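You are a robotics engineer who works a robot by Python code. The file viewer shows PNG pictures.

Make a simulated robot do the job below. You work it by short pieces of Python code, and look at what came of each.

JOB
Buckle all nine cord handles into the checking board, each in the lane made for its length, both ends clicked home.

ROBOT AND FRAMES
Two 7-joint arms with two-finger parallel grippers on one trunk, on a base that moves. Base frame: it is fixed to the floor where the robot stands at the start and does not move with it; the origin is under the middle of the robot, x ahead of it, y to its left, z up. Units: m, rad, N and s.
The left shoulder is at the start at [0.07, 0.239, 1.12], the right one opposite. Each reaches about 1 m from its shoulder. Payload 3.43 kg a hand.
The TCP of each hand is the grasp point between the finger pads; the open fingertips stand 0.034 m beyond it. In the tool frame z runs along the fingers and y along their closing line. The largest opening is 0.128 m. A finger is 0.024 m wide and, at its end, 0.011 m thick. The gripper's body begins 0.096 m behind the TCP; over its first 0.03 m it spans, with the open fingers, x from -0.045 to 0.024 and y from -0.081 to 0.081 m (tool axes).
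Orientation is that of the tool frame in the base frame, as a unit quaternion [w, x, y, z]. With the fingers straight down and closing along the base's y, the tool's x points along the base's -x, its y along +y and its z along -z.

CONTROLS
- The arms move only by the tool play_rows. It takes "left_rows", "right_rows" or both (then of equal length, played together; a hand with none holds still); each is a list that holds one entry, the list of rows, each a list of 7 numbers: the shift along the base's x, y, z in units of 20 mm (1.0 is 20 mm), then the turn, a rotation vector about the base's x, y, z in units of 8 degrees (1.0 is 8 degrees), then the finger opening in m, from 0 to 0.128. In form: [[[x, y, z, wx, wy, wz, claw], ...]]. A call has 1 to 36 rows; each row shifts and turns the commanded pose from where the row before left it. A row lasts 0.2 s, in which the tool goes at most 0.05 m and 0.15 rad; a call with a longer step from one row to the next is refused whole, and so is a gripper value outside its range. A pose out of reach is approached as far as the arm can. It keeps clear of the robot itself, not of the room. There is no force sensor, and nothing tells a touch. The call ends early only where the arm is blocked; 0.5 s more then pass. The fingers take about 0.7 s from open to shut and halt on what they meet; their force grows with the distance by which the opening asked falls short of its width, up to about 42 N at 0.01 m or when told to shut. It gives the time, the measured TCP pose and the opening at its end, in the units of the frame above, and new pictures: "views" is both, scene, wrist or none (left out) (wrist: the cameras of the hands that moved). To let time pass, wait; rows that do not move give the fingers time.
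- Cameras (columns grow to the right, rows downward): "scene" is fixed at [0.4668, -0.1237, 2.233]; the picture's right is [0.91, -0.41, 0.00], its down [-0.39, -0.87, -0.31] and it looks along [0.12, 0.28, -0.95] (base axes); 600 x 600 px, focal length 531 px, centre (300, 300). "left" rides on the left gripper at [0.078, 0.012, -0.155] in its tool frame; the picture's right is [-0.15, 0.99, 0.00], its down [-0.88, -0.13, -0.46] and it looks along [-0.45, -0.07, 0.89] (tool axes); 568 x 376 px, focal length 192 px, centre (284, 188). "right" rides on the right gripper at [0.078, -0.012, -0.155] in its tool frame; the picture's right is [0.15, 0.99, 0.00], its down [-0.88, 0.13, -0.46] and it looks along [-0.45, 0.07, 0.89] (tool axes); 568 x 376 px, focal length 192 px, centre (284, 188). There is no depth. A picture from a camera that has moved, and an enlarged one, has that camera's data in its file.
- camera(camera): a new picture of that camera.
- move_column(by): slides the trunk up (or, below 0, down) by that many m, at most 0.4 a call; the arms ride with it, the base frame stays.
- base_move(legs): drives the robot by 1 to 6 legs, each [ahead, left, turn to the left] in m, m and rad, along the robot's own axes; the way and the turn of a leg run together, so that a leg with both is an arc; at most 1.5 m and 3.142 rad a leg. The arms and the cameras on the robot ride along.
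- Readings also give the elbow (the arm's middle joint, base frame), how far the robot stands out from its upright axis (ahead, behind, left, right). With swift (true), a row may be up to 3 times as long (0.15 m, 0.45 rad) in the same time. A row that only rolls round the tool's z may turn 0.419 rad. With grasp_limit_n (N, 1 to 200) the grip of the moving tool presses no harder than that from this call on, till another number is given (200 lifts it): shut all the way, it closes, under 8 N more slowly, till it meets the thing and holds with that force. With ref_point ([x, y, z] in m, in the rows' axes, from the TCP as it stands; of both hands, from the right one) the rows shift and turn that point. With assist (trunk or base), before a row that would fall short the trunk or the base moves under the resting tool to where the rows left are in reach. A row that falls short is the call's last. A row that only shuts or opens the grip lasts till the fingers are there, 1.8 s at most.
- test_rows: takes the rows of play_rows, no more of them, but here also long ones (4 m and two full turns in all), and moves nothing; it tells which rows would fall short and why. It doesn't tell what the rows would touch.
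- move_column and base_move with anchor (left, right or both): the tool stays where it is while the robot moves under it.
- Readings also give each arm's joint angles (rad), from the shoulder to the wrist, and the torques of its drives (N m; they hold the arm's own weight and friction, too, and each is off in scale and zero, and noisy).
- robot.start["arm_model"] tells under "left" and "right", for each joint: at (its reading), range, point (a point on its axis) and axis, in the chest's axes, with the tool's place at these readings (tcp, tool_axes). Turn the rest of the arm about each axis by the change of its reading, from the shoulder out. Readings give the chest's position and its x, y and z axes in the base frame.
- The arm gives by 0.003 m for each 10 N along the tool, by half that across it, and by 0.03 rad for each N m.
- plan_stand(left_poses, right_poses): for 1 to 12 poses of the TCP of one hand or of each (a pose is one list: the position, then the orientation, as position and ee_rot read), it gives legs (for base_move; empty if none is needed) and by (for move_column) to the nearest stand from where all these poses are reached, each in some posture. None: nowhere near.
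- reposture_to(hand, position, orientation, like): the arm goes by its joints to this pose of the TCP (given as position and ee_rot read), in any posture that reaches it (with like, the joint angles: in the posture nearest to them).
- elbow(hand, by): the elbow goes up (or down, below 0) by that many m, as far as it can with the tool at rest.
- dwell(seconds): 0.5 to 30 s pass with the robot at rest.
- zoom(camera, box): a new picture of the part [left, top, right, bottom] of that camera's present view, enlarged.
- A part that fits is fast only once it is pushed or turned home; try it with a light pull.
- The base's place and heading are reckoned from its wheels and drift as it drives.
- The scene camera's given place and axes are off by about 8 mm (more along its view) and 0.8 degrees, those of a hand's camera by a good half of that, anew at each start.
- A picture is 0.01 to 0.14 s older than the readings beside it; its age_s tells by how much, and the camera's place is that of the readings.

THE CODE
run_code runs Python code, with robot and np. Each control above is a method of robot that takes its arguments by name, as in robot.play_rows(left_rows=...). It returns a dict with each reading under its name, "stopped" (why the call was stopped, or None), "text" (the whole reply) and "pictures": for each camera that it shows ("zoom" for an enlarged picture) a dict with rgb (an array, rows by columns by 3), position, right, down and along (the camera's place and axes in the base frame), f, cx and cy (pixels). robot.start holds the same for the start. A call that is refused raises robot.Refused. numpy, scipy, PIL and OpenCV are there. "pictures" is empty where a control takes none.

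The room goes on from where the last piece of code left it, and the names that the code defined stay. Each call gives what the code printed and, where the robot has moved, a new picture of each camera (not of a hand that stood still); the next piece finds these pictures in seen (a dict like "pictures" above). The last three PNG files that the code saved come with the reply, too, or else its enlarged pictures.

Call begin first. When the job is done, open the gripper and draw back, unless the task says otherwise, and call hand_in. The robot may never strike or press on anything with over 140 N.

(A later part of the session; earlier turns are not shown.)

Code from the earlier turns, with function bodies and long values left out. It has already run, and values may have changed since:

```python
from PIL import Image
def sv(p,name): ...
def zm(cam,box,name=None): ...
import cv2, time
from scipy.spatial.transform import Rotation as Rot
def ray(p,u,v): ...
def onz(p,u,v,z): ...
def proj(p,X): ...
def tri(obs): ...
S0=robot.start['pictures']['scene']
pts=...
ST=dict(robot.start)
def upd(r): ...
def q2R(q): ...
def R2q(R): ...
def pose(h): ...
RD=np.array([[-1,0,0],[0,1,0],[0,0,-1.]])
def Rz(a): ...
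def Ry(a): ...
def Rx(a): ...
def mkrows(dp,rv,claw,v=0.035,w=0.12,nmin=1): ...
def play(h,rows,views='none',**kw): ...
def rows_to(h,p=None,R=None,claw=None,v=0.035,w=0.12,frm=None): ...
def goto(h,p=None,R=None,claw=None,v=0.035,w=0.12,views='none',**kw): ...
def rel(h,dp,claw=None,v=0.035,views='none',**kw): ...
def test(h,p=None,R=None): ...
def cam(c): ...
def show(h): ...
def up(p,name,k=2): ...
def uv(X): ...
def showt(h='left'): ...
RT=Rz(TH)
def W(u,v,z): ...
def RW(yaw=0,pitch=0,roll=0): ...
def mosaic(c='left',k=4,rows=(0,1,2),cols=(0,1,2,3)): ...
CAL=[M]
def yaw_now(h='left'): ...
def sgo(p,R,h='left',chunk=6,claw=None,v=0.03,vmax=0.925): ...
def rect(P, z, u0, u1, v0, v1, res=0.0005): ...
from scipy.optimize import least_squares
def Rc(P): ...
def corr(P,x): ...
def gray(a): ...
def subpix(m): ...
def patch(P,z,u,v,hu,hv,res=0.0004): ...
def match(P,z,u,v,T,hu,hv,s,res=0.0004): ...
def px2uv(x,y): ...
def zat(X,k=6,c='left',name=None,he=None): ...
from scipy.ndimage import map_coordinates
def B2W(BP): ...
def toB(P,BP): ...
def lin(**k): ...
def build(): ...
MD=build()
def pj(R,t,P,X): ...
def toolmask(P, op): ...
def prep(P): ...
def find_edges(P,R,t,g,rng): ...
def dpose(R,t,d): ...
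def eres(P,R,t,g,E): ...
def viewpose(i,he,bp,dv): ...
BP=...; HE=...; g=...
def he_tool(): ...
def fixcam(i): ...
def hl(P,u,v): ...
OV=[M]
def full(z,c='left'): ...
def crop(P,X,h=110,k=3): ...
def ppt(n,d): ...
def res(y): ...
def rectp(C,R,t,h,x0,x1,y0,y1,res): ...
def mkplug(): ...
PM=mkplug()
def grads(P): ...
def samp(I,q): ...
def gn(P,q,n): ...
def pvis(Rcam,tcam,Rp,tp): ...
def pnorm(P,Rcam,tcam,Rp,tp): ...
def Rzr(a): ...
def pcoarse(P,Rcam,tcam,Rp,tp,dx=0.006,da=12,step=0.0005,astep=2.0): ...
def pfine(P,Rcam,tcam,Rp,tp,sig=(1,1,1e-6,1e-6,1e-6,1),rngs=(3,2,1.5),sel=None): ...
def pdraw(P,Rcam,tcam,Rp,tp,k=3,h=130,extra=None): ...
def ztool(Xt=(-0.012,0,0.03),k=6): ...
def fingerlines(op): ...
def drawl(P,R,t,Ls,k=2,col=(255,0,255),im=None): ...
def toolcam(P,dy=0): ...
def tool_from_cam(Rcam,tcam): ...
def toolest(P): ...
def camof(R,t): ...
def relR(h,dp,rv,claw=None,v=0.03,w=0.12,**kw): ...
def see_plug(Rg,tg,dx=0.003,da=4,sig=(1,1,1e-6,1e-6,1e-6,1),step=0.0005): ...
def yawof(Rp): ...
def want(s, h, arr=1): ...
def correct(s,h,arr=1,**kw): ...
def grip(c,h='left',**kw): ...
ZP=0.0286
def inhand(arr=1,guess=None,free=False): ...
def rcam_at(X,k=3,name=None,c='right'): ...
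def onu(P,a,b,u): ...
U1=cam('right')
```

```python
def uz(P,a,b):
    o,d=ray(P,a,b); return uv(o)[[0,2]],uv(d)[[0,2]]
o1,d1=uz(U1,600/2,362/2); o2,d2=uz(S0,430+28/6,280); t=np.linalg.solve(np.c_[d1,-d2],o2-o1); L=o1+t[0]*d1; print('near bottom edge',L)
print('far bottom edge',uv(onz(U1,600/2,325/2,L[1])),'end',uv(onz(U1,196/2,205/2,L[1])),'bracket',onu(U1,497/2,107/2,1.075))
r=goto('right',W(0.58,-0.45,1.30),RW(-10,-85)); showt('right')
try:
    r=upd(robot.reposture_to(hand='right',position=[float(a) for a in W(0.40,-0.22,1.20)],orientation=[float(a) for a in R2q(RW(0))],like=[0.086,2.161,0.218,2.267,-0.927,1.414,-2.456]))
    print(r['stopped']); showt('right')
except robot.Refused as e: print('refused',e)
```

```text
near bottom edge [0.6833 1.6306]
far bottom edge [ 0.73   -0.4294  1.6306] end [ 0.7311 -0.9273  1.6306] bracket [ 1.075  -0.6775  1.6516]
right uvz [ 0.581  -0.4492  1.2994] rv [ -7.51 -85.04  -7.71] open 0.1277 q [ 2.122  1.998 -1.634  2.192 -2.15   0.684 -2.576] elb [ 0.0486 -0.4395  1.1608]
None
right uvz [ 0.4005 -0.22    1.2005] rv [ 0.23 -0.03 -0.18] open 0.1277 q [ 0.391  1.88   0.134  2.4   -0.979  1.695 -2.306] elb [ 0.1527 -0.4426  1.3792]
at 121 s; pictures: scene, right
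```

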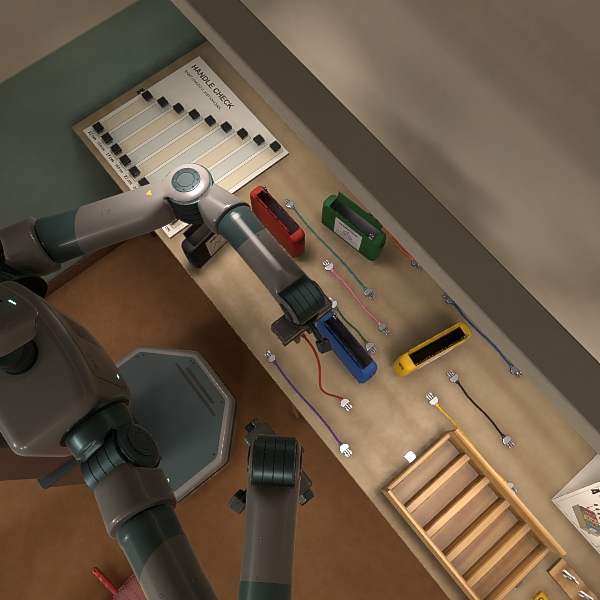

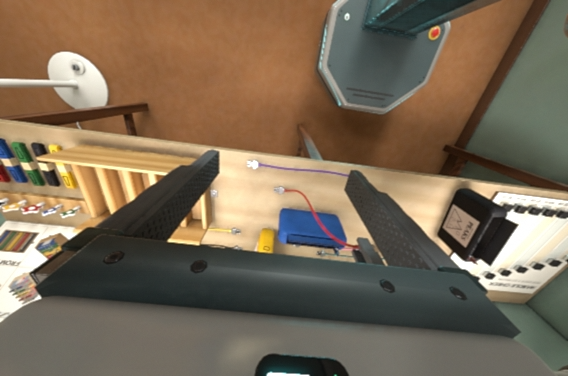

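```python
X,e=tri([(corr(CAL[5],HE),2230,824),(corr(CAL[7],HE),2080,734)]); print('black flap',uv(X),e)
X,e=tri([(corr(OV[0],HE),110,552),(S0,230+437/2.857,170+163/2.857)]); print('green flap',uv(X),e)
ok=sgo(W(0.60,0.0,1.12),RW(90),v=0.02); showt()
r=upd(robot.move_column(by=0.12)); showt(); showt('right')
z=rcam_at(W(0.61,-0.05,1.05),3,'a.png',c='scene')
```

```text
black flap [0.5479 0.4036 0.9592] [0.0011, 0.0011]
green flap [0.9701 0.0914 0.9651] [0.0046, 0.0046]
left uvz [0.602  0.0006 1.1197] rv [-0.13  0.02 89.79] open 0.0247 q [ 1.726 -0.175 -1.414  1.428 -1.442  1.716  0.044] elb [0.5841 0.3365 1.303 ]
left uvz [0.6006 0.0007 1.2391] rv [ 0.    0.   89.79] open 0.0247 q [ 1.724 -0.173 -1.414  1.429 -1.442  1.717  0.045] elb [0.5806 0.3386 1.4227]
right uvz [ 0.4001 -0.2215  1.3204] rv [ 0.23 -0.03 -0.18] open 0.1277 q [ 0.384  1.892  0.152  2.389 -0.962  1.698 -2.313] elb [ 0.1509 -0.4413  1.4971]
at 125 s; pictures: scene, right, left, a.png
```

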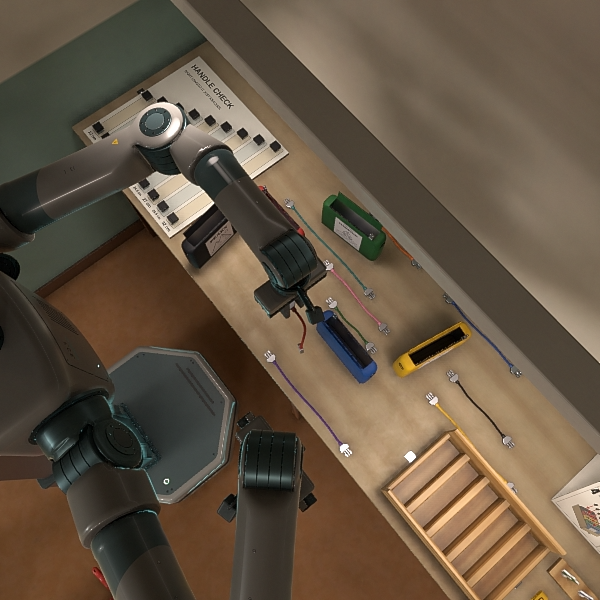

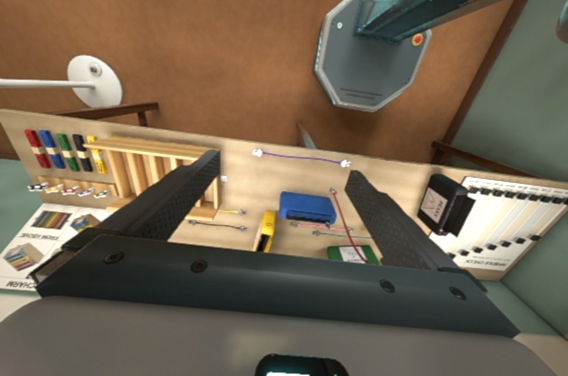

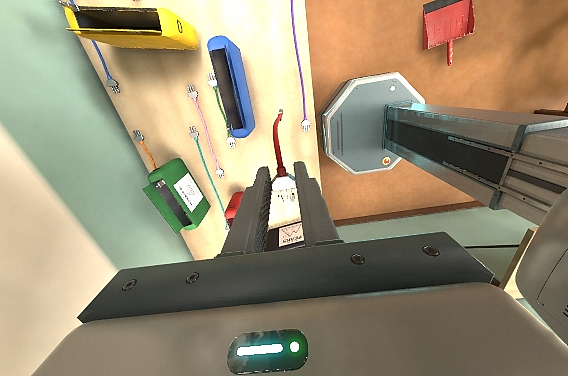

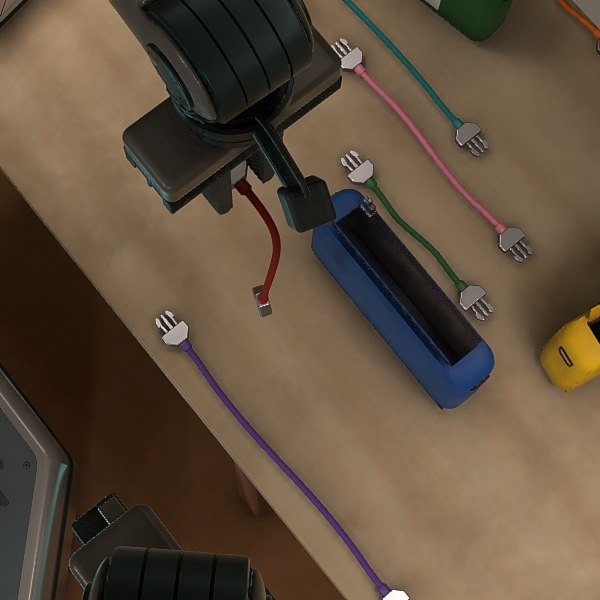

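```python
ims=[]
for i in range(4):
    z=robot.zoom(camera='left',box=[233,85,327,147])['pictures']['zoom']; ims.append(z['rgb']); r=upd(robot.dwell(seconds=0.7))
Image.fromarray(np.vstack([np.hstack(ims[:2]),np.hstack(ims[2:])])).save('a.png')
Lc=corr(cam('left'),HE); Sc=cam('scene'); Rr=cam('right')
z=robot.zoom(camera='right',box=[290,165,410,270])['pictures']['zoom']; sv(z,'b.png')
X,e=tri([(Lc,280,114),(Sc,302,349)]); print(uv(X),e)
```

```text
[ 0.5983 -0.0332  0.9994] [0.0044, 0.0044]
at 130 s; pictures: scene, a.png, b.png
```

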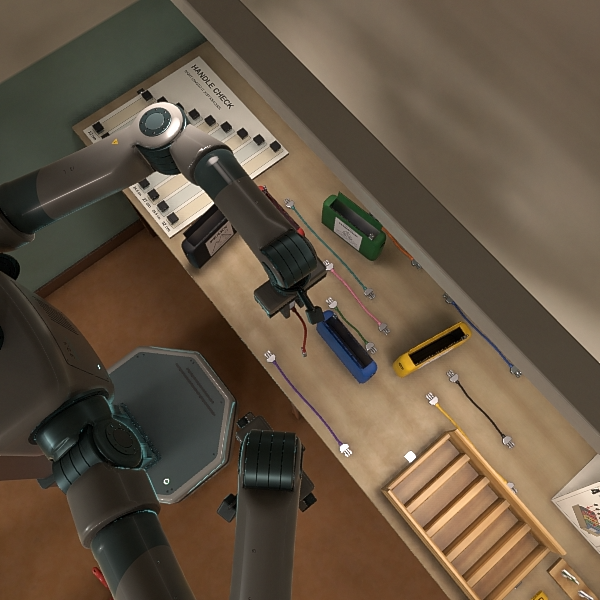

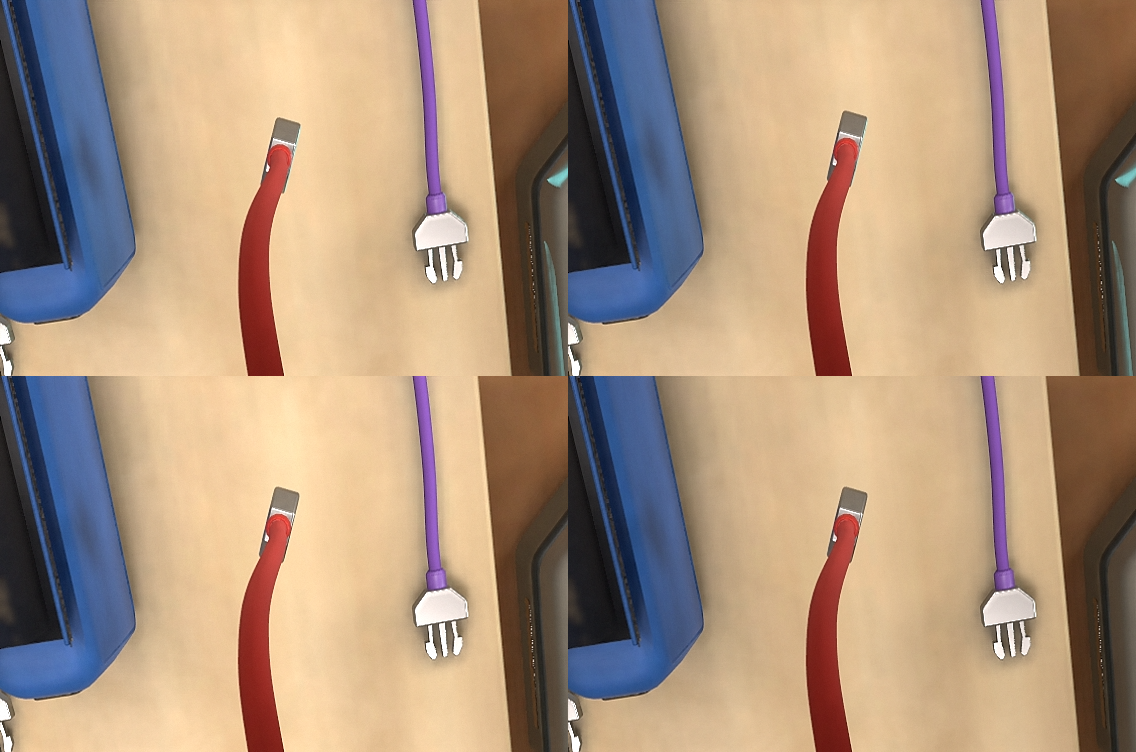

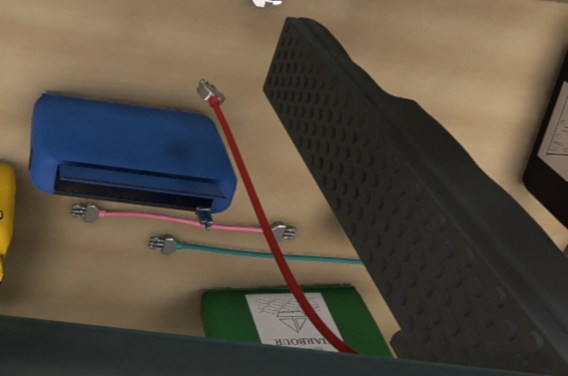

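```python
ok=sgo(W(0.56,0.10,1.24),RW(90),v=0.015)
ok=sgo(W(0.48,0.16,1.24),RW(90),v=0.015); showt()
r=upd(robot.base_move(legs=[[0.08,0,0]])); print(r['stopped'],ST['robot x, y, heading'])
r=upd(robot.move_column(by=0.09)); showt(); showt('right')
print(test('left',W(0.56,0.62,1.33),RW(120)))
```

```text
left uvz [0.4802 0.1605 1.2397] rv [-0.02 -0.13 89.86] open 0.0247 q [ 1.724  0.148 -1.342  2.14  -1.307  1.696  0.445] elb [0.5937 0.477  1.4265]
None [0.1246, 0.2441, 0.266]
left uvz [0.5605 0.16   1.3302] rv [ 0.13 -0.02 89.7 ] open 0.0247 q [ 1.728  0.147 -1.34   2.138 -1.304  1.698  0.447] elb [0.6781 0.4763 1.5158]
right uvz [ 0.4808 -0.2208  1.4098] rv [ 0.23 -0.03 -0.18] open 0.1277 q [ 0.389  1.89   0.15   2.386 -0.96   1.705 -2.314] elb [ 0.2309 -0.4409  1.5847]
every row is in reach
at 140 s; pictures: scene, right, left
```

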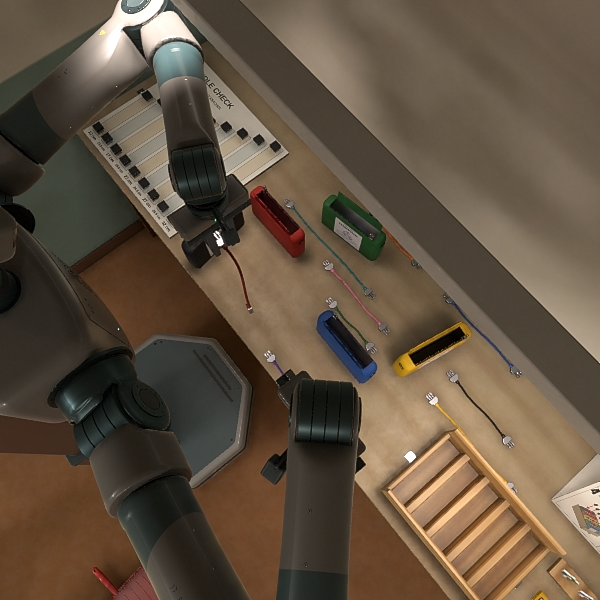

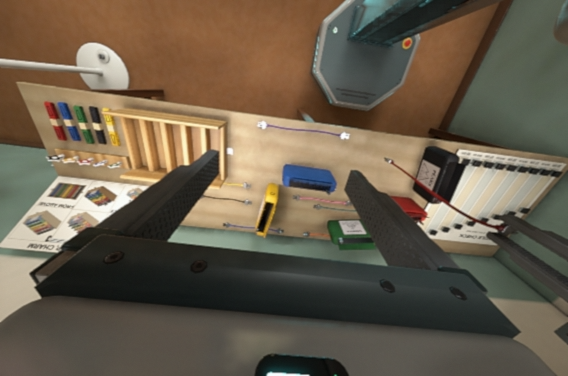

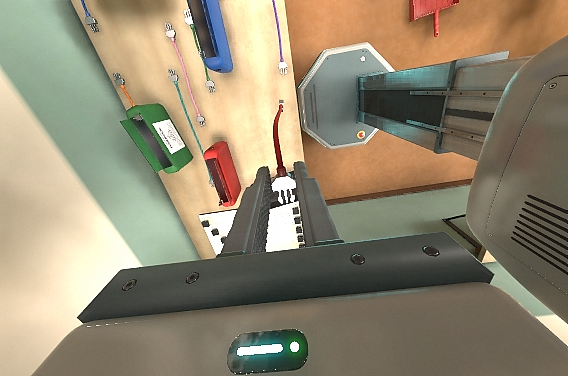

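```python
def clear(h='left'):
    p,R=pose(h); w=uv(p-0.236*R[:,2]); e=uv(ST[h+'_elbow'])
    pts_=e[None]+(w-e)[None]*np.linspace(0,1,8)[:,None]
    du=np.maximum(np.maximum(0.68-pts_[:,0],pts_[:,0]-0.735),0); dz=np.maximum(1.63-pts_[:,2],0)
    return float(np.hypot(du,dz).min()-0.07),float(1.02-e[1]-0.07)
def sgo(p,R,h='left',chunk=6,claw=None,v=0.03,w=0.12,lim=0.02):
    rows=rows_to(h,p,R,claw,v=v,w=w); c0=clear(h)
    for i in range(0,len(rows),chunk):
        r=play(h,rows[i:i+chunk])
        if 'out of reach' in r['text'] or r['stopped']:
            print('!!',[l for l in r['text'].split('\n') if 'reach' in l],r['stopped']); return False
        c=clear(h)
        if (c[0]<lim and c[0]<c0[0]) or (c[1]<lim and c[1]<c0[1]):
            print('!! clearance',c,uv(ST[h+'_elbow'])); return False
        c0=c
    return True
print(clear())
ok=sgo(W(0.56,0.30,1.33),RW(90),v=0.015,chunk=3); showt(); print(clear())
ok=ok and sgo(W(0.58,0.62,1.33),RW(90),v=0.015,chunk=5); showt(); print(clear())
```

```text
(0.03590095769634574, 0.4736716310916785)
left uvz [0.5606 0.2979 1.331 ] rv [ 0.13 -0.02 89.7 ] open 0.0247 q [ 1.693  0.499 -1.262  2.368 -1.23   1.745  0.339] elb [0.638  0.6193 1.4994]
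(0.055957516475796554, 0.33073030136030374)
left uvz [0.5802 0.6209 1.331 ] rv [-0.25  0.03 90.21] open 0.0247 q [ 1.541  1.386 -1.14   2.274 -1.309  1.873 -0.644] elb [0.3566 0.8571 1.4545]
(0.04853640535208438, 0.09288626957836849)
at 156 s; pictures: scene, left
```

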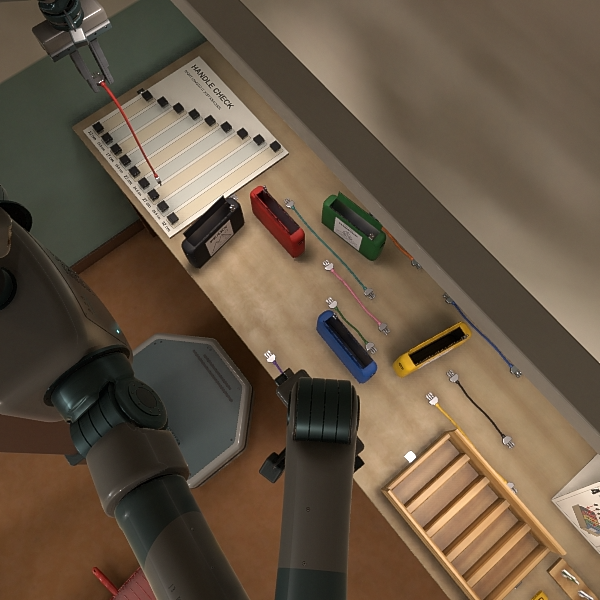

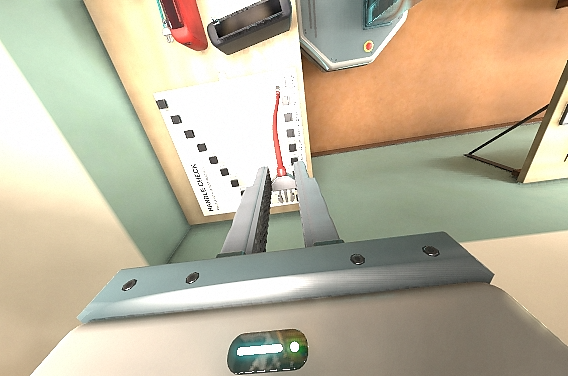

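```python
def BW(a,b,h):
    R,t=B2W(BP); return R@np.array([a,b,h],float)+t
def RB(yaw=0,pitch=0,roll=0): return RW(yaw+np.degrees(BP[2]),pitch,roll)
def WB(X):
    R,t=B2W(BP); return R.T@(np.array(X)-t)
def lane_b(i): return (4-i)*0.05
def lane_far(i): return 0.25745+(i-4)*0.025
def locate(P,rngs=(14,7,3),R0=None,t0=None,verbose=False):
    if R0 is None:
        R,t=toolest(P); Rc_,tc_=camof(R,t); Rb,tb=B2W(BP); R0,t0=Rb.T@Rc_,Rb.T@(tc_-tb)
    d=np.zeros(6); sg=np.array([0.004]*3+[0.006]*3)
    for rng in rngs:
        E=find_edges(P,*dpose(R0,t0,d),g,rng)
        s_=least_squares(lambda d:np.r_[eres(P,*dpose(R0,t0,d),g,E),d/sg],d,loss='soft_l1',f_scale=0.5,x_scale=1e-3); d=s_.x
    e=s_.fun[:-6]; R,t=dpose(R0,t0,d)
    if verbose: print('locate n',len(e),'med',np.median(abs(e)).round(2),'out',(abs(e)>1).mean().round(2),'d',(d[:3]*1000).round(1),np.degrees(d[3:]).round(2))
    return R,t,len(e),float(np.median(abs(e)))
def updBP(P,Rcb,tcb,k=1.0):
    global BP
    R,t=toolest(P); Rc_,tc_=camof(R,t); Rb=Rc_@Rcb.T; psi=yawof(RT.T@Rb)
    psi=BP[2]+k*(psi-BP[2]); Rtb,ttb=tool_from_cam(Rcb,tcb)
    o=uv(t-RT@Rzr(psi)@ttb); BP=np.array([BP[0]+k*(o[0]-BP[0]),BP[1]+k*(o[1]-BP[1]),psi,BP[3]]); return o
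r=upd(robot.move_column(by=-0.13))
ok=sgo(BW(0.10,-0.12,0.39),RB(135),v=0.015,w=0.08)
ok=ok and sgo(BW(0.265,-0.15,0.39),RB(180),v=0.015,w=0.08); showt()
upd(robot.dwell(seconds=1.5))
M=mosaic(); Rcb,tcb,n,e=locate(M,verbose=True); print(BP,updBP(M,Rcb,tcb),BP)
Image.fromarray(M['rgb'][100:800,700:1500]).save('a.png')
z=rcam_at(BW(0.28,-0.15,0.06),5,'b.png',c='scene')
```

```text
left uvz [0.8401 0.5736 1.2003] rv [   0.71   -0.09 -178.79] open 0.0247 q [ 1.696  0.857 -1.44   1.492 -1.511  1.794  0.665] elb [0.5519 0.7444 1.363 ]
locate n 56 med 0.63 out 0.34 d [-1.1  0.8  4.9] [-0.08 -0.31  0.5 ]
[0.5727 0.7222 0.0133 0.8119] [0.574  0.7171 0.8158] [0.574  0.7171 0.0235 0.8119]
at 171 s; pictures: scene, right, left, a.png, b.png
```

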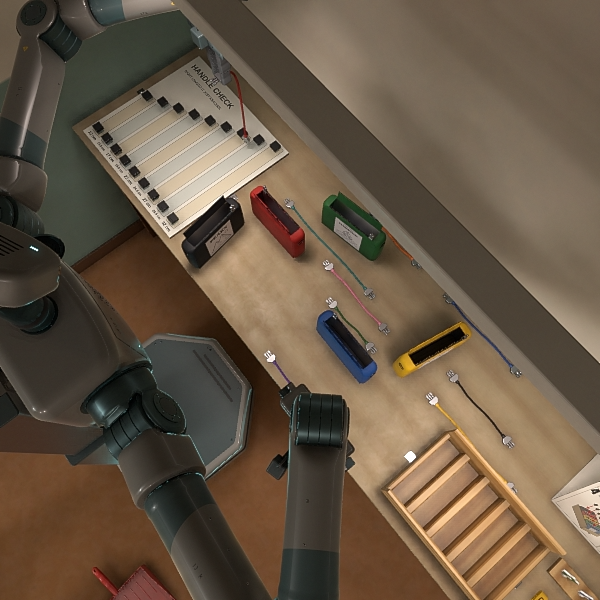

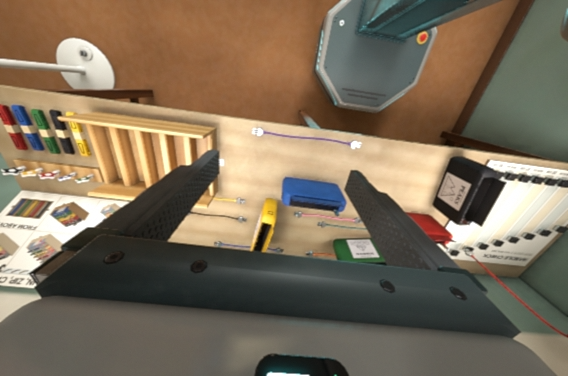

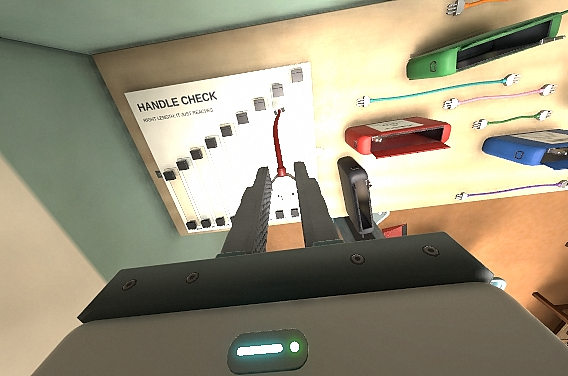

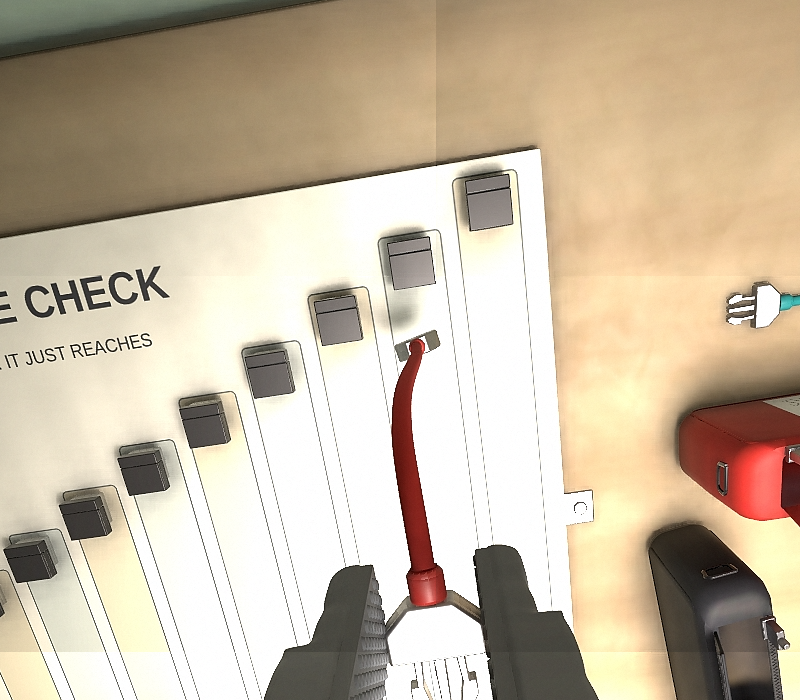

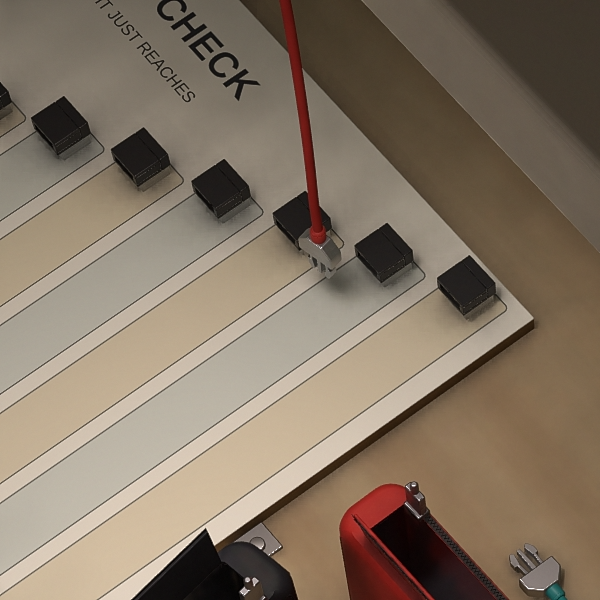

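```python
BP=np.array([0.5727,0.7200,0.0133,0.8119])
import inspect
_fe=find_edges
DMAX=[0.62]
def find_edges(P,R,t,g,rng):
    prep(P); X=MD['M']@g; q,dep=pj(R,t,P,X); q2,_=pj(R,t,P,X+MD['T']*1e-3)
    tg=q2-q; tg/=np.linalg.norm(tg,axis=1,keepdims=True)+1e-12; n=np.stack([-tg[:,1],tg[:,0]],1)
    V=t-X; V/=np.linalg.norm(V,axis=1,keepdims=True)
    d1=(V*MD['N1']).sum(1); d2=(V*MD['N2']).sum(1)
    ok=(MD['K']==0)|((d1*d2<0)&(np.minimum(abs(d1),abs(d2))>0.06))
    qo,_=pj(R,t,P,X+(MD['N1']+MD['N2'])*1e-3); sg=np.sign(((qo-q)*n).sum(1)); sg[MD['K']==0]=1; n*=sg[:,None]
    H,Wd=P['g'].shape; ok&=(dep>0.05)&(dep<P.get('dmax',0.62))&(q[:,0]>rng+4)&(q[:,0]<Wd-rng-4)&(q[:,1]>rng+4)&(q[:,1]<H-rng-4)
    idx=np.where(ok)[0]; idx=idx[P['mask'][q[idx,1].astype(int),q[idx,0].astype(int)]==0]
    ss=np.arange(-rng-4,rng+4.01,0.5); prof=0
    for o in(-2,-1,0,1,2):
        pp=q[idx,None,:]+n[idx,None,:]*ss[None,:,None]+tg[idx,None,:]*o-0.5
        prof=prof+map_coordinates(P['g'],[pp[...,1],pp[...,0]],order=1,mode='nearest')/5
    out=[]
    for k,j in enumerate(idx):
        pr=prof[k]
        if MD['K'][j]==0:
            sc=np.minimum(pr[:-16],pr[16:])-pr[8:-8]; sm=0.5*(pr[4:-12]+pr[12:-4])-pr[8:-8]; m=np.argmax(sc)
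            if sc[m]<20 or min(pr[m],pr[m+16])<110: continue
            lo=max(m-2,0); m=lo+np.argmax(sm[lo:m+3]); sc=sm
        else:
            sc=pr[10:-6]-pr[6:-10]; sc=np.where((pr[:-16]<135)&(pr[16:]-pr[:-16]>35),sc,0); m=np.argmax(sc)
            if sc[m]<25: continue
        if m in(0,len(sc)-1): continue
        den=sc[m-1]-2*sc[m]+sc[m+1]; dm=np.clip(0.5*(sc[m-1]-sc[m+1])/den,-1,1) if den<0 else 0
        out.append((j,*(q[j]+n[j]*(ss[8+m]+0.5*dm)),*n[j]))
    return np.array(out).reshape(-1,5)
Rcb,tcb,n,e=locate(M,verbose=True); print(updBP(M,Rcb,tcb),BP)
def smosaic(l=70,t=50,nx=3,ny=2,k=6):
    b=600//k; big=np.zeros((600*ny,600*nx,3),np.uint8); P=None
    for i in range(ny):
        for j in range(nx):
            z=robot.zoom(camera='scene',box=[l+j*b,t+i*b,l+(j+1)*b,t+(i+1)*b])['pictures']['zoom']; big[i*600:(i+1)*600,j*600:(j+1)*600]=z['rgb']
            if P is None: P={a:v for a,v in z.items() if a!='rgb'}
    P['rgb']=big; return P
SM=smosaic(); SM['g']=cv2.GaussianBlur(np.clip(gray(SM['rgb'])*1.5,0,255),(0,0),0.8); SM['mask']=np.zeros(SM['g'].shape,np.uint8); SM['dmax']=3
# first guess from the board's corners
cw=np.array([[-0.054,0.236,0],[0.396,0.236,0],[0.396,-0.234,0],[-0.054,-0.234,0]]); cp=np.array([pts[k] for k in('board NL','board FL','board FR','board NR')])
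R0,t0=toB(S0,np.array([0.5727,0.7222,0.0133,0.8119]))
s_=least_squares(lambda d:np.r_[(pj(*dpose(R0,t0,d),S0,cw)[0]-cp).ravel(),0.3*d/np.array([0.01]*3+[0.015]*3)],np.zeros(6)); print(s_.x,s_.fun[:8])
R0,t0=dpose(R0,t0,s_.x); RS,tS,n,e=locate(SM,R0=R0,t0=t0,verbose=True)
def camB(P,R,t):
    Q=dict(P); Q['position']=t; Q['right'],Q['down'],Q['along']=R.T; return Q
X,e=tri([(camB(M,Rcb,tcb),700+418,100+346),(camB(z,RS,tS),318,240)]); print('B rear',X,e)
```

```text
locate n 341 med 0.08 out 0.08 d [0.6 0.9 0.8] [-0.03 -0.   -0.12]
[0.5743 0.7209 0.8122] [0.5743 0.7209 0.0114 0.8119]
[ 0.0042 -0.0026 -0.0149 -0.0126  0.0003 -0.0079] [-0.2845  0.3957  0.1124 -0.1247  0.2713  0.1897 -0.0798 -0.4456]
locate n 834 med 0.08 out 0.04 d [ 3.5 -2.   2.5] [-0.05 -0.1  -0.07]
B rear [ 0.3024 -0.1477  0.069 ] [0.0005, 0.0005]
at 171 s; pictures: 447_zoom.png, 448_zoom.png, 449_zoom.png
```

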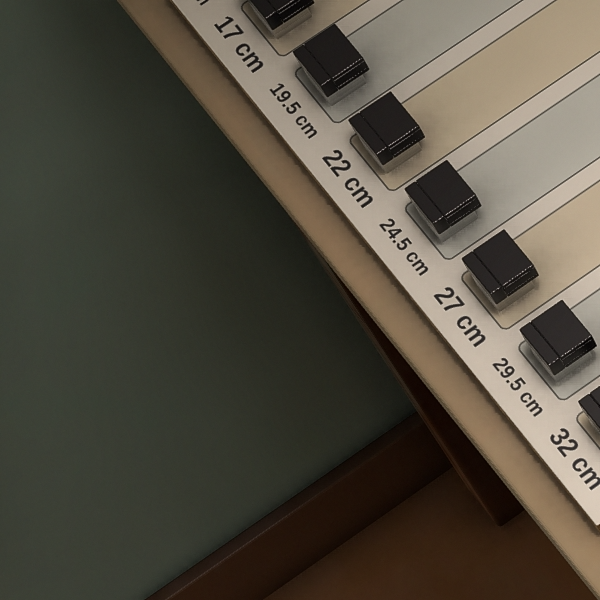

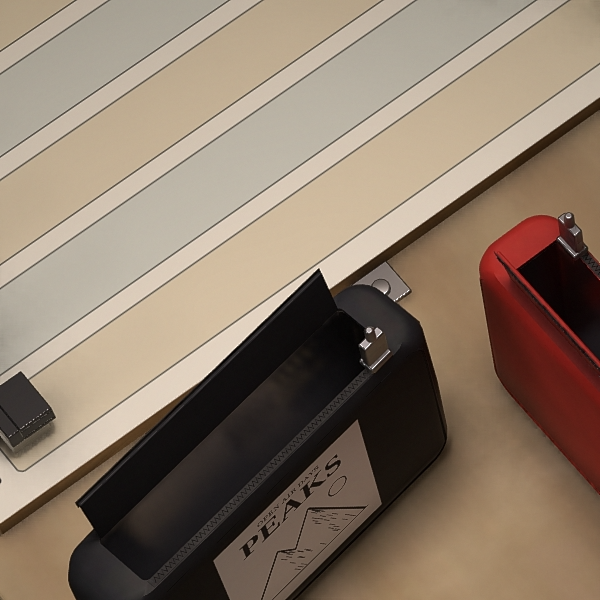

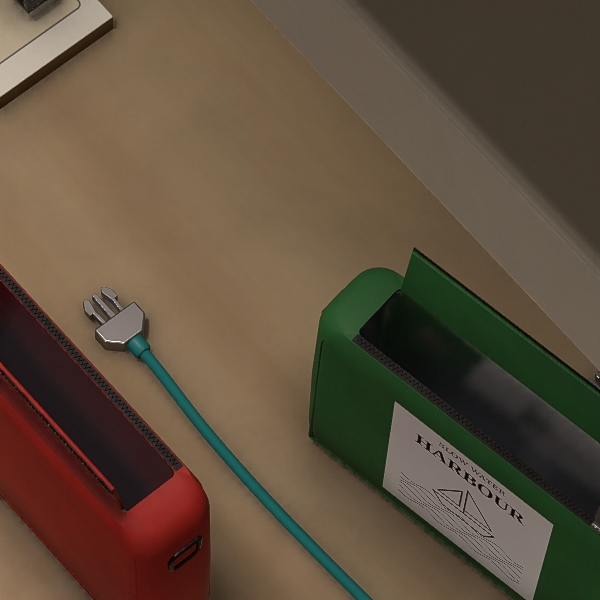

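```python
def path(wps,v=0.012,claw=None,h='left'):
    frm=pose(h); rows=[]
    for p,R in wps:
        rows+=rows_to(h,p,R,claw,v=v,w=0.1,frm=frm); frm=(np.array(p),R)
    r=play(h,rows)
    if 'out of reach' in r['text']: print('!!',[l for l in r['text'].split('\n') if 'reach' in l])
    return r
def sview(a,b,h=0.01,k=5,name=None):
    q=pj(RS,tS,S0,np.array([[a,b,h]]))[0][0]; w=600/k
    l=np.clip(q[0]-w/2,0,600-w); t=np.clip(q[1]-w/2,0,600-w)
    z=robot.zoom(camera='scene',box=[float(l),float(t),float(l+w),float(t+w)])['pictures']['zoom']
    if name: Image.fromarray(np.clip(255*(z['rgb']/255.)**0.75,0,255).astype(np.uint8)).save(name)
    return camB(z,RS,tS)
path([(BW(0.275,-0.152,0.375),RB(180))],v=0.005); upd(robot.dwell(seconds=1.0))
path([(BW(0.275,-0.152,0.353),RB(180)),(BW(0.235,-0.152,0.335),RB(180)),(BW(0.18,-0.152,0.29),RB(180))],v=0.008); showt()
z=sview(0.26,-0.15,0.03,5,'a.png')
```

```text
left uvz [0.7564 0.572  1.1015] rv [  -0.4    -0.31 -179.37] open 0.0247 q [ 1.548  1.031 -1.48   1.848 -1.56   1.642  0.824] elb [0.4987 0.7924 1.3164]
at 178 s; pictures: scene, left, a.png
```

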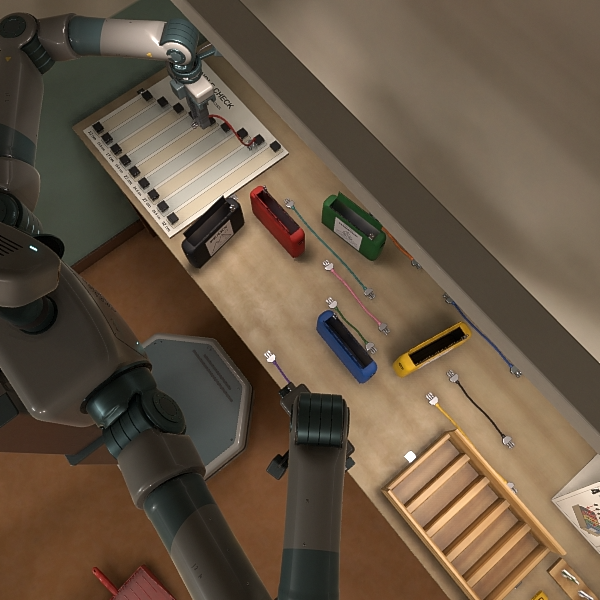

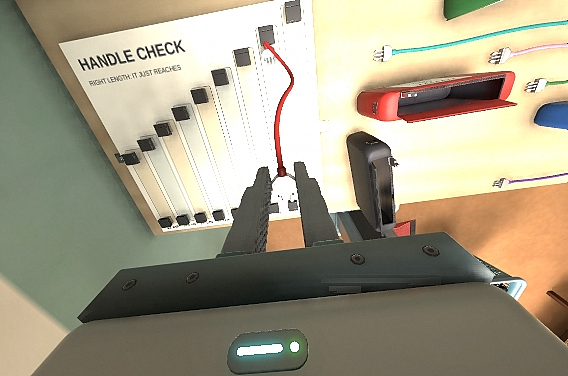

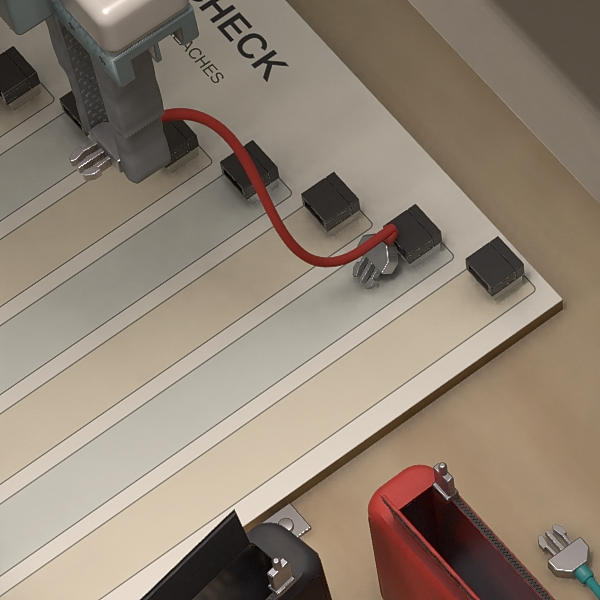

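```python
path([(BW(0.14,-0.152,0.30),RB(180)),(BW(0.095,-0.152,0.272),RB(180))],v=0.008); showt()
z=sview(0.26,-0.15,0.03,5,'a.png')
```

```text
left uvz [0.6701 0.5694 1.0846] rv [  -0.29    0.58 -179.37] open 0.0247 q [ 1.497  1.171 -1.471  2.131 -1.581  1.616  0.965] elb [0.4481 0.823  1.3051]
at 181 s; pictures: scene, left, a.png
```

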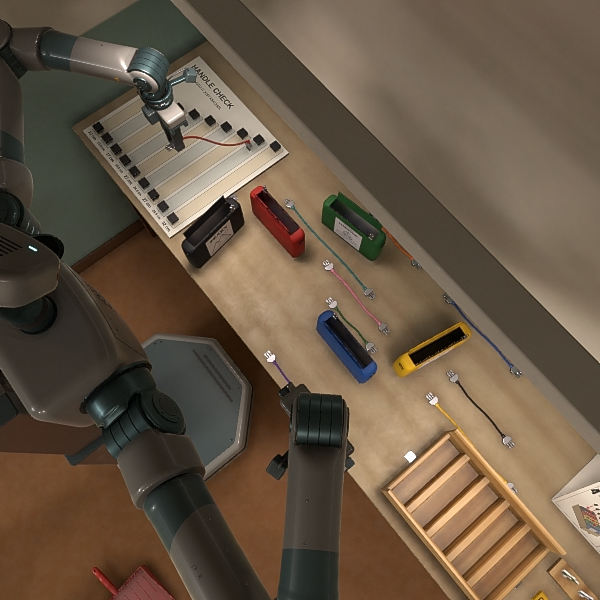

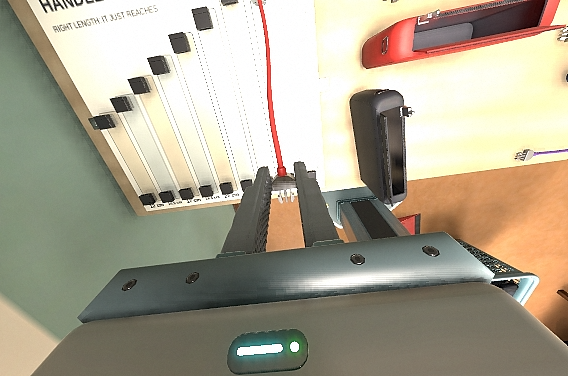

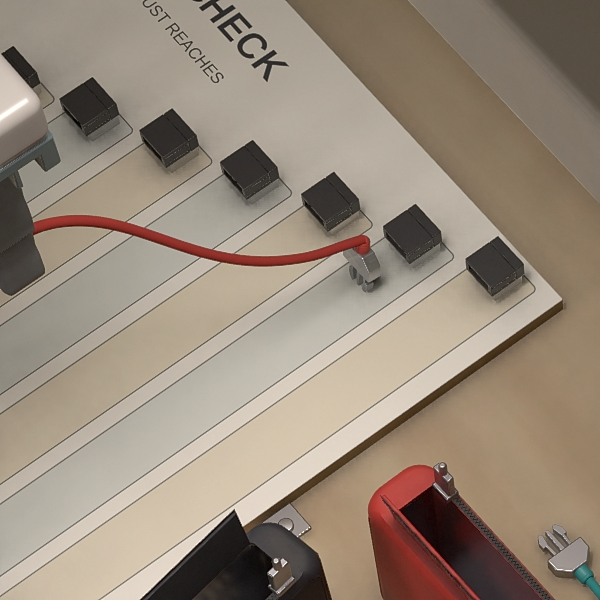

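```python
path([(BW(0.05,-0.152,0.235),RB(180))],v=0.008); showt()
z=sview(0.26,-0.15,0.03,5,'a.png')
```

```text
left uvz [0.6268 0.5695 1.047 ] rv [   0.36   -0.05 -179.37] open 0.0247 q [ 1.415  1.244 -1.496  2.262 -1.662  1.543  1.025] elb [0.4155 0.8374 1.2967]
at 184 s; pictures: scene, left, a.png
```

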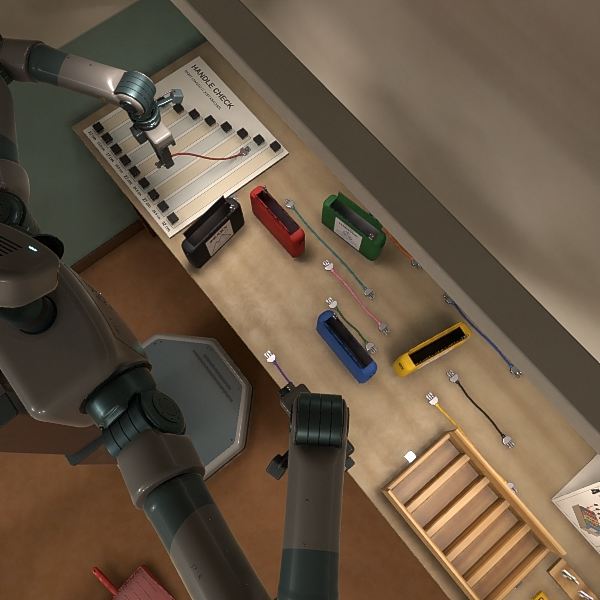

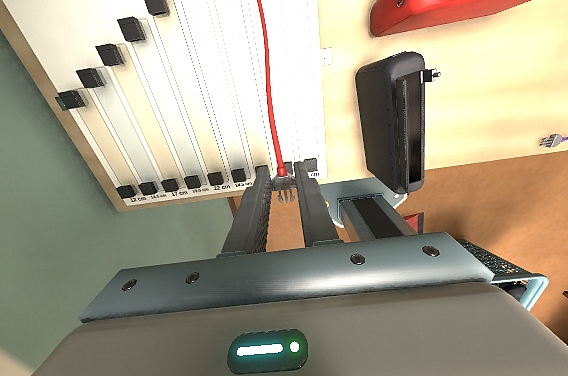

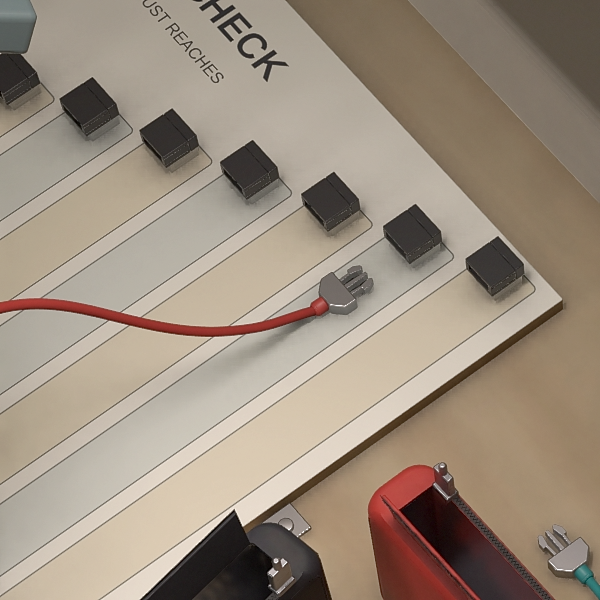

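```python
path([(BW(0.04,-0.15,0.16),RB(180)),(BW(0.04,-0.15,0.06),RB(180))],v=0.012); showt()
HS=0.01826
def where(verbose=False,k=0.5):
    M=mosaic(); Rcb,tcb,n,e=locate(M,rngs=(10,5,2.5),verbose=verbose); updBP(M,Rcb,tcb,k)
    Rtb,ttb=tool_from_cam(Rcb,tcb)
    if n<120 or e>0.25: print('poor locate',n,e)
    return dict(M=M,Rc=Rcb,tc=tcb,R=Rtb,t=ttb,n=n,e=e)
def plug_in_board(w,H): return w['R']@H['R'],w['t']+w['R']@H['t']
def sock(i,end):
    # seated plug pose: end 0 near, 1 far
    return (Rz(180),np.array([0,lane_b(i),HS])) if end==0 else (np.eye(3),np.array([lane_far(i),lane_b(i),HS]))
def report(w,H,i,end):
    Rp,tp=plug_in_board(w,H); Rs,ts=sock(i,end); d=Rs.T@(tp-ts); tip=Rs.T@(tp+Rp@[0.017,0,0]-ts); rv=np.degrees(Rot.from_matrix(Rs.T@Rp).as_rotvec())
    print('face',(d*1000).round(2),'tip',(tip*1000).round(2),'rot',rv.round(2),'n',w['n'],round(w['e'],2)); return d,tip,rv
w=where(True); H=inhand(); report(w,H,7,0)
Image.fromarray(H['im']).save('a.png'); z=sview(0.16,-0.15,0.01,3.5,'b.png')
```

```text
left uvz [0.6152 0.5715 0.8719] rv [   0.36   -0.05 -179.37] open 0.0247 q [ 1.161  1.182 -1.702  2.133 -2.     1.23   1.047] elb [0.4283 0.8261 1.2336]
locate n 333 med 0.09 out 0.01 d [ 0.1  0.1 -0.2] [ 0.04  0.01 -0.06]
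inhand [-12.89  -0.05  28.6 ] yaw 0.91 sc 7.2 150 0.46 | free z 26.5 0.45 | free pitch -2.65 0.27
face [-26.2   -0.83  13.37] tip [-9.2  -0.55 13.3 ] rot [0.03 0.23 0.96] n 333 0.09
at 188 s; pictures: scene, left, a.png, b.png
```

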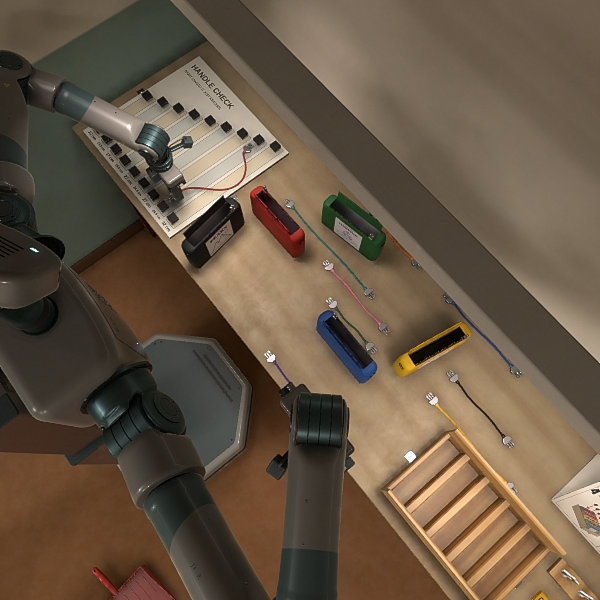

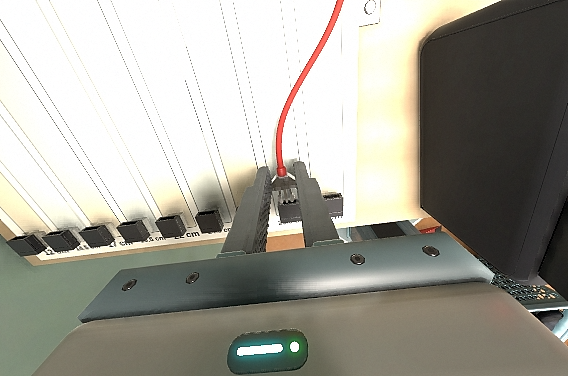

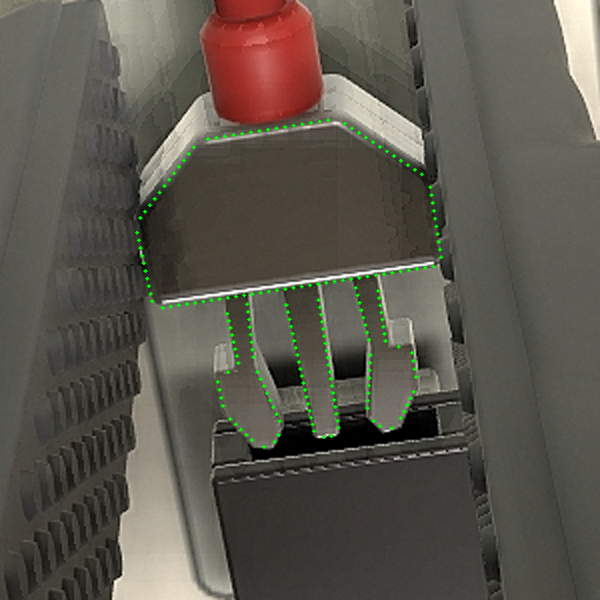

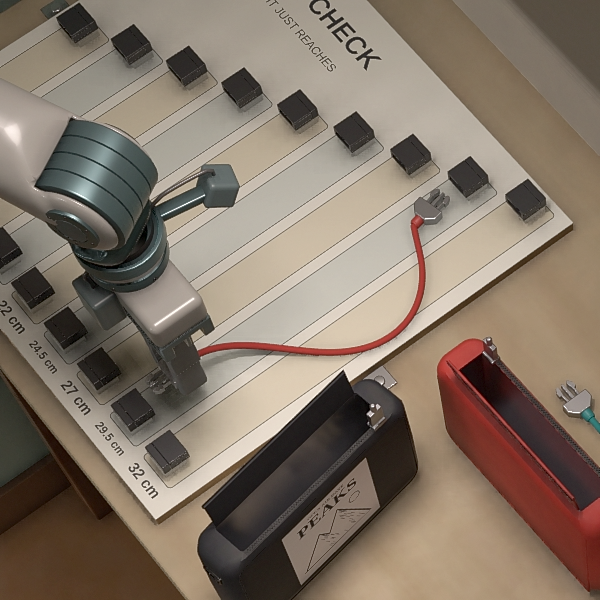

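```python
HN=dict(R=RD.copy(),t=np.array([-0.0128,0.0001,ZP]))
def servo(i,end,H,gap=0.003,dz=0.0,dy=0.0,n=4,tol=0.0003,w=None,rot=True):
    Rs,ts=sock(i,end)
    for it in range(n+1):
        if w is None: w=where()
        d,tip,rv=report(w,H,i,end); err=np.array([-gap,dy,dz])-tip
        if (abs(err[0])<0.001 and abs(err[1])<tol*1.3 and abs(err[2])<tol and (not rot or np.abs(rv).max()<0.6)) or it==n: return w
        Rb,tb=B2W(BP); Rp,tp=plug_in_board(w,H); tipB=tp+Rp@[0.017,0,0]
        dR=Rs@Rp.T if (rot and np.abs(rv).max()>0.35) else np.eye(3)
        dp=Rs@err+(tipB+dR@(w['t']-tipB)-w['t'])
        relR('left',Rb@dp,Rb@Rot.from_matrix(dR).as_rotvec(),v=0.008); w=None
w=servo(7,0,HN,gap=0.003,w=w)
H=inhand()
def sockl(i,end):
    Rs,ts=sock(i,end); f=lambda L:[Rs@np.array(p)+ts for p in L]
    return [f([[0,a*0.0095,b*0.0032] for a,b in((1,1),(1,-1),(-1,-1),(-1,1),(1,1))]),f([[x,a*0.01277,0.0054] for x,a in((0,1),(0.0255,1),(0.0255,-1),(0,-1),(0,1))])]
def both(w,H,i,end,name='a.png',draw=True):
    Rp,tp=plug_in_board(w,H); P=ztool(H['t']+H['R']@[0.005,0,0]); Rs,ts=sock(i,end)
    a=pdraw(P,w['Rc'],w['tc'],Rp,tp,2,150,extra=sockl(i,end)) if draw else None
    z=sview(*ts,k=6); z['rgb']=np.clip(255*(z['rgb']/255.)**0.6,0,255).astype(np.uint8)
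    q=pj(RS,tS,z,ts[None])[0][0]; h=50; l,t=int(q[0])-h,int(q[1])-h
    b=cv2.resize(cv2.getRectSubPix(z['rgb'],(2*h,2*h),(l+h-0.5,t+h-0.5)),None,fx=6,fy=6,interpolation=cv2.INTER_CUBIC); c=b.copy()
    for p in pj(RS,tS,z,PM['X'][PM['G']==1]@Rp.T+tp)[0]: cv2.circle(c,tuple((((p-[l,t])*6-0.5)*16).astype(int).tolist()),16,(0,255,0),-1,cv2.LINE_AA,4)
    for L in sockl(i,end)[1:]: cv2.polylines(c,[(((pj(RS,tS,z,np.array(L))[0]-[l,t])*6-0.5)*16).astype(np.int32)],False,(255,0,255),1,cv2.LINE_AA,4)
    Image.fromarray(np.hstack([a,b,c])).save(name)
both(w,HN,7,0)
```

```text
face [-26.29  -0.69  13.37] tip [-9.29 -0.67 13.3 ] rot [0.02 0.23 0.05] n 333 0.09
face [-21.05   0.13   0.37] tip [-4.05  0.14  0.31] rot [-0.02  0.2   0.04] n 319 0.08
face [-19.83   0.07  -0.58] tip [-2.83  0.08 -0.65] rot [-0.    0.22  0.04] n 319 0.09
face [-20.01   0.01   0.1 ] tip [-3.01  0.03  0.03] rot [0.02 0.23 0.07] n 316 0.09
inhand [-12.21  -0.06  28.6 ] yaw 0.45 sc 6.9 168 0.38 | free z 23.65 0.28 | free pitch -3.1 0.35
at 190 s; pictures: scene, left, a.png
```

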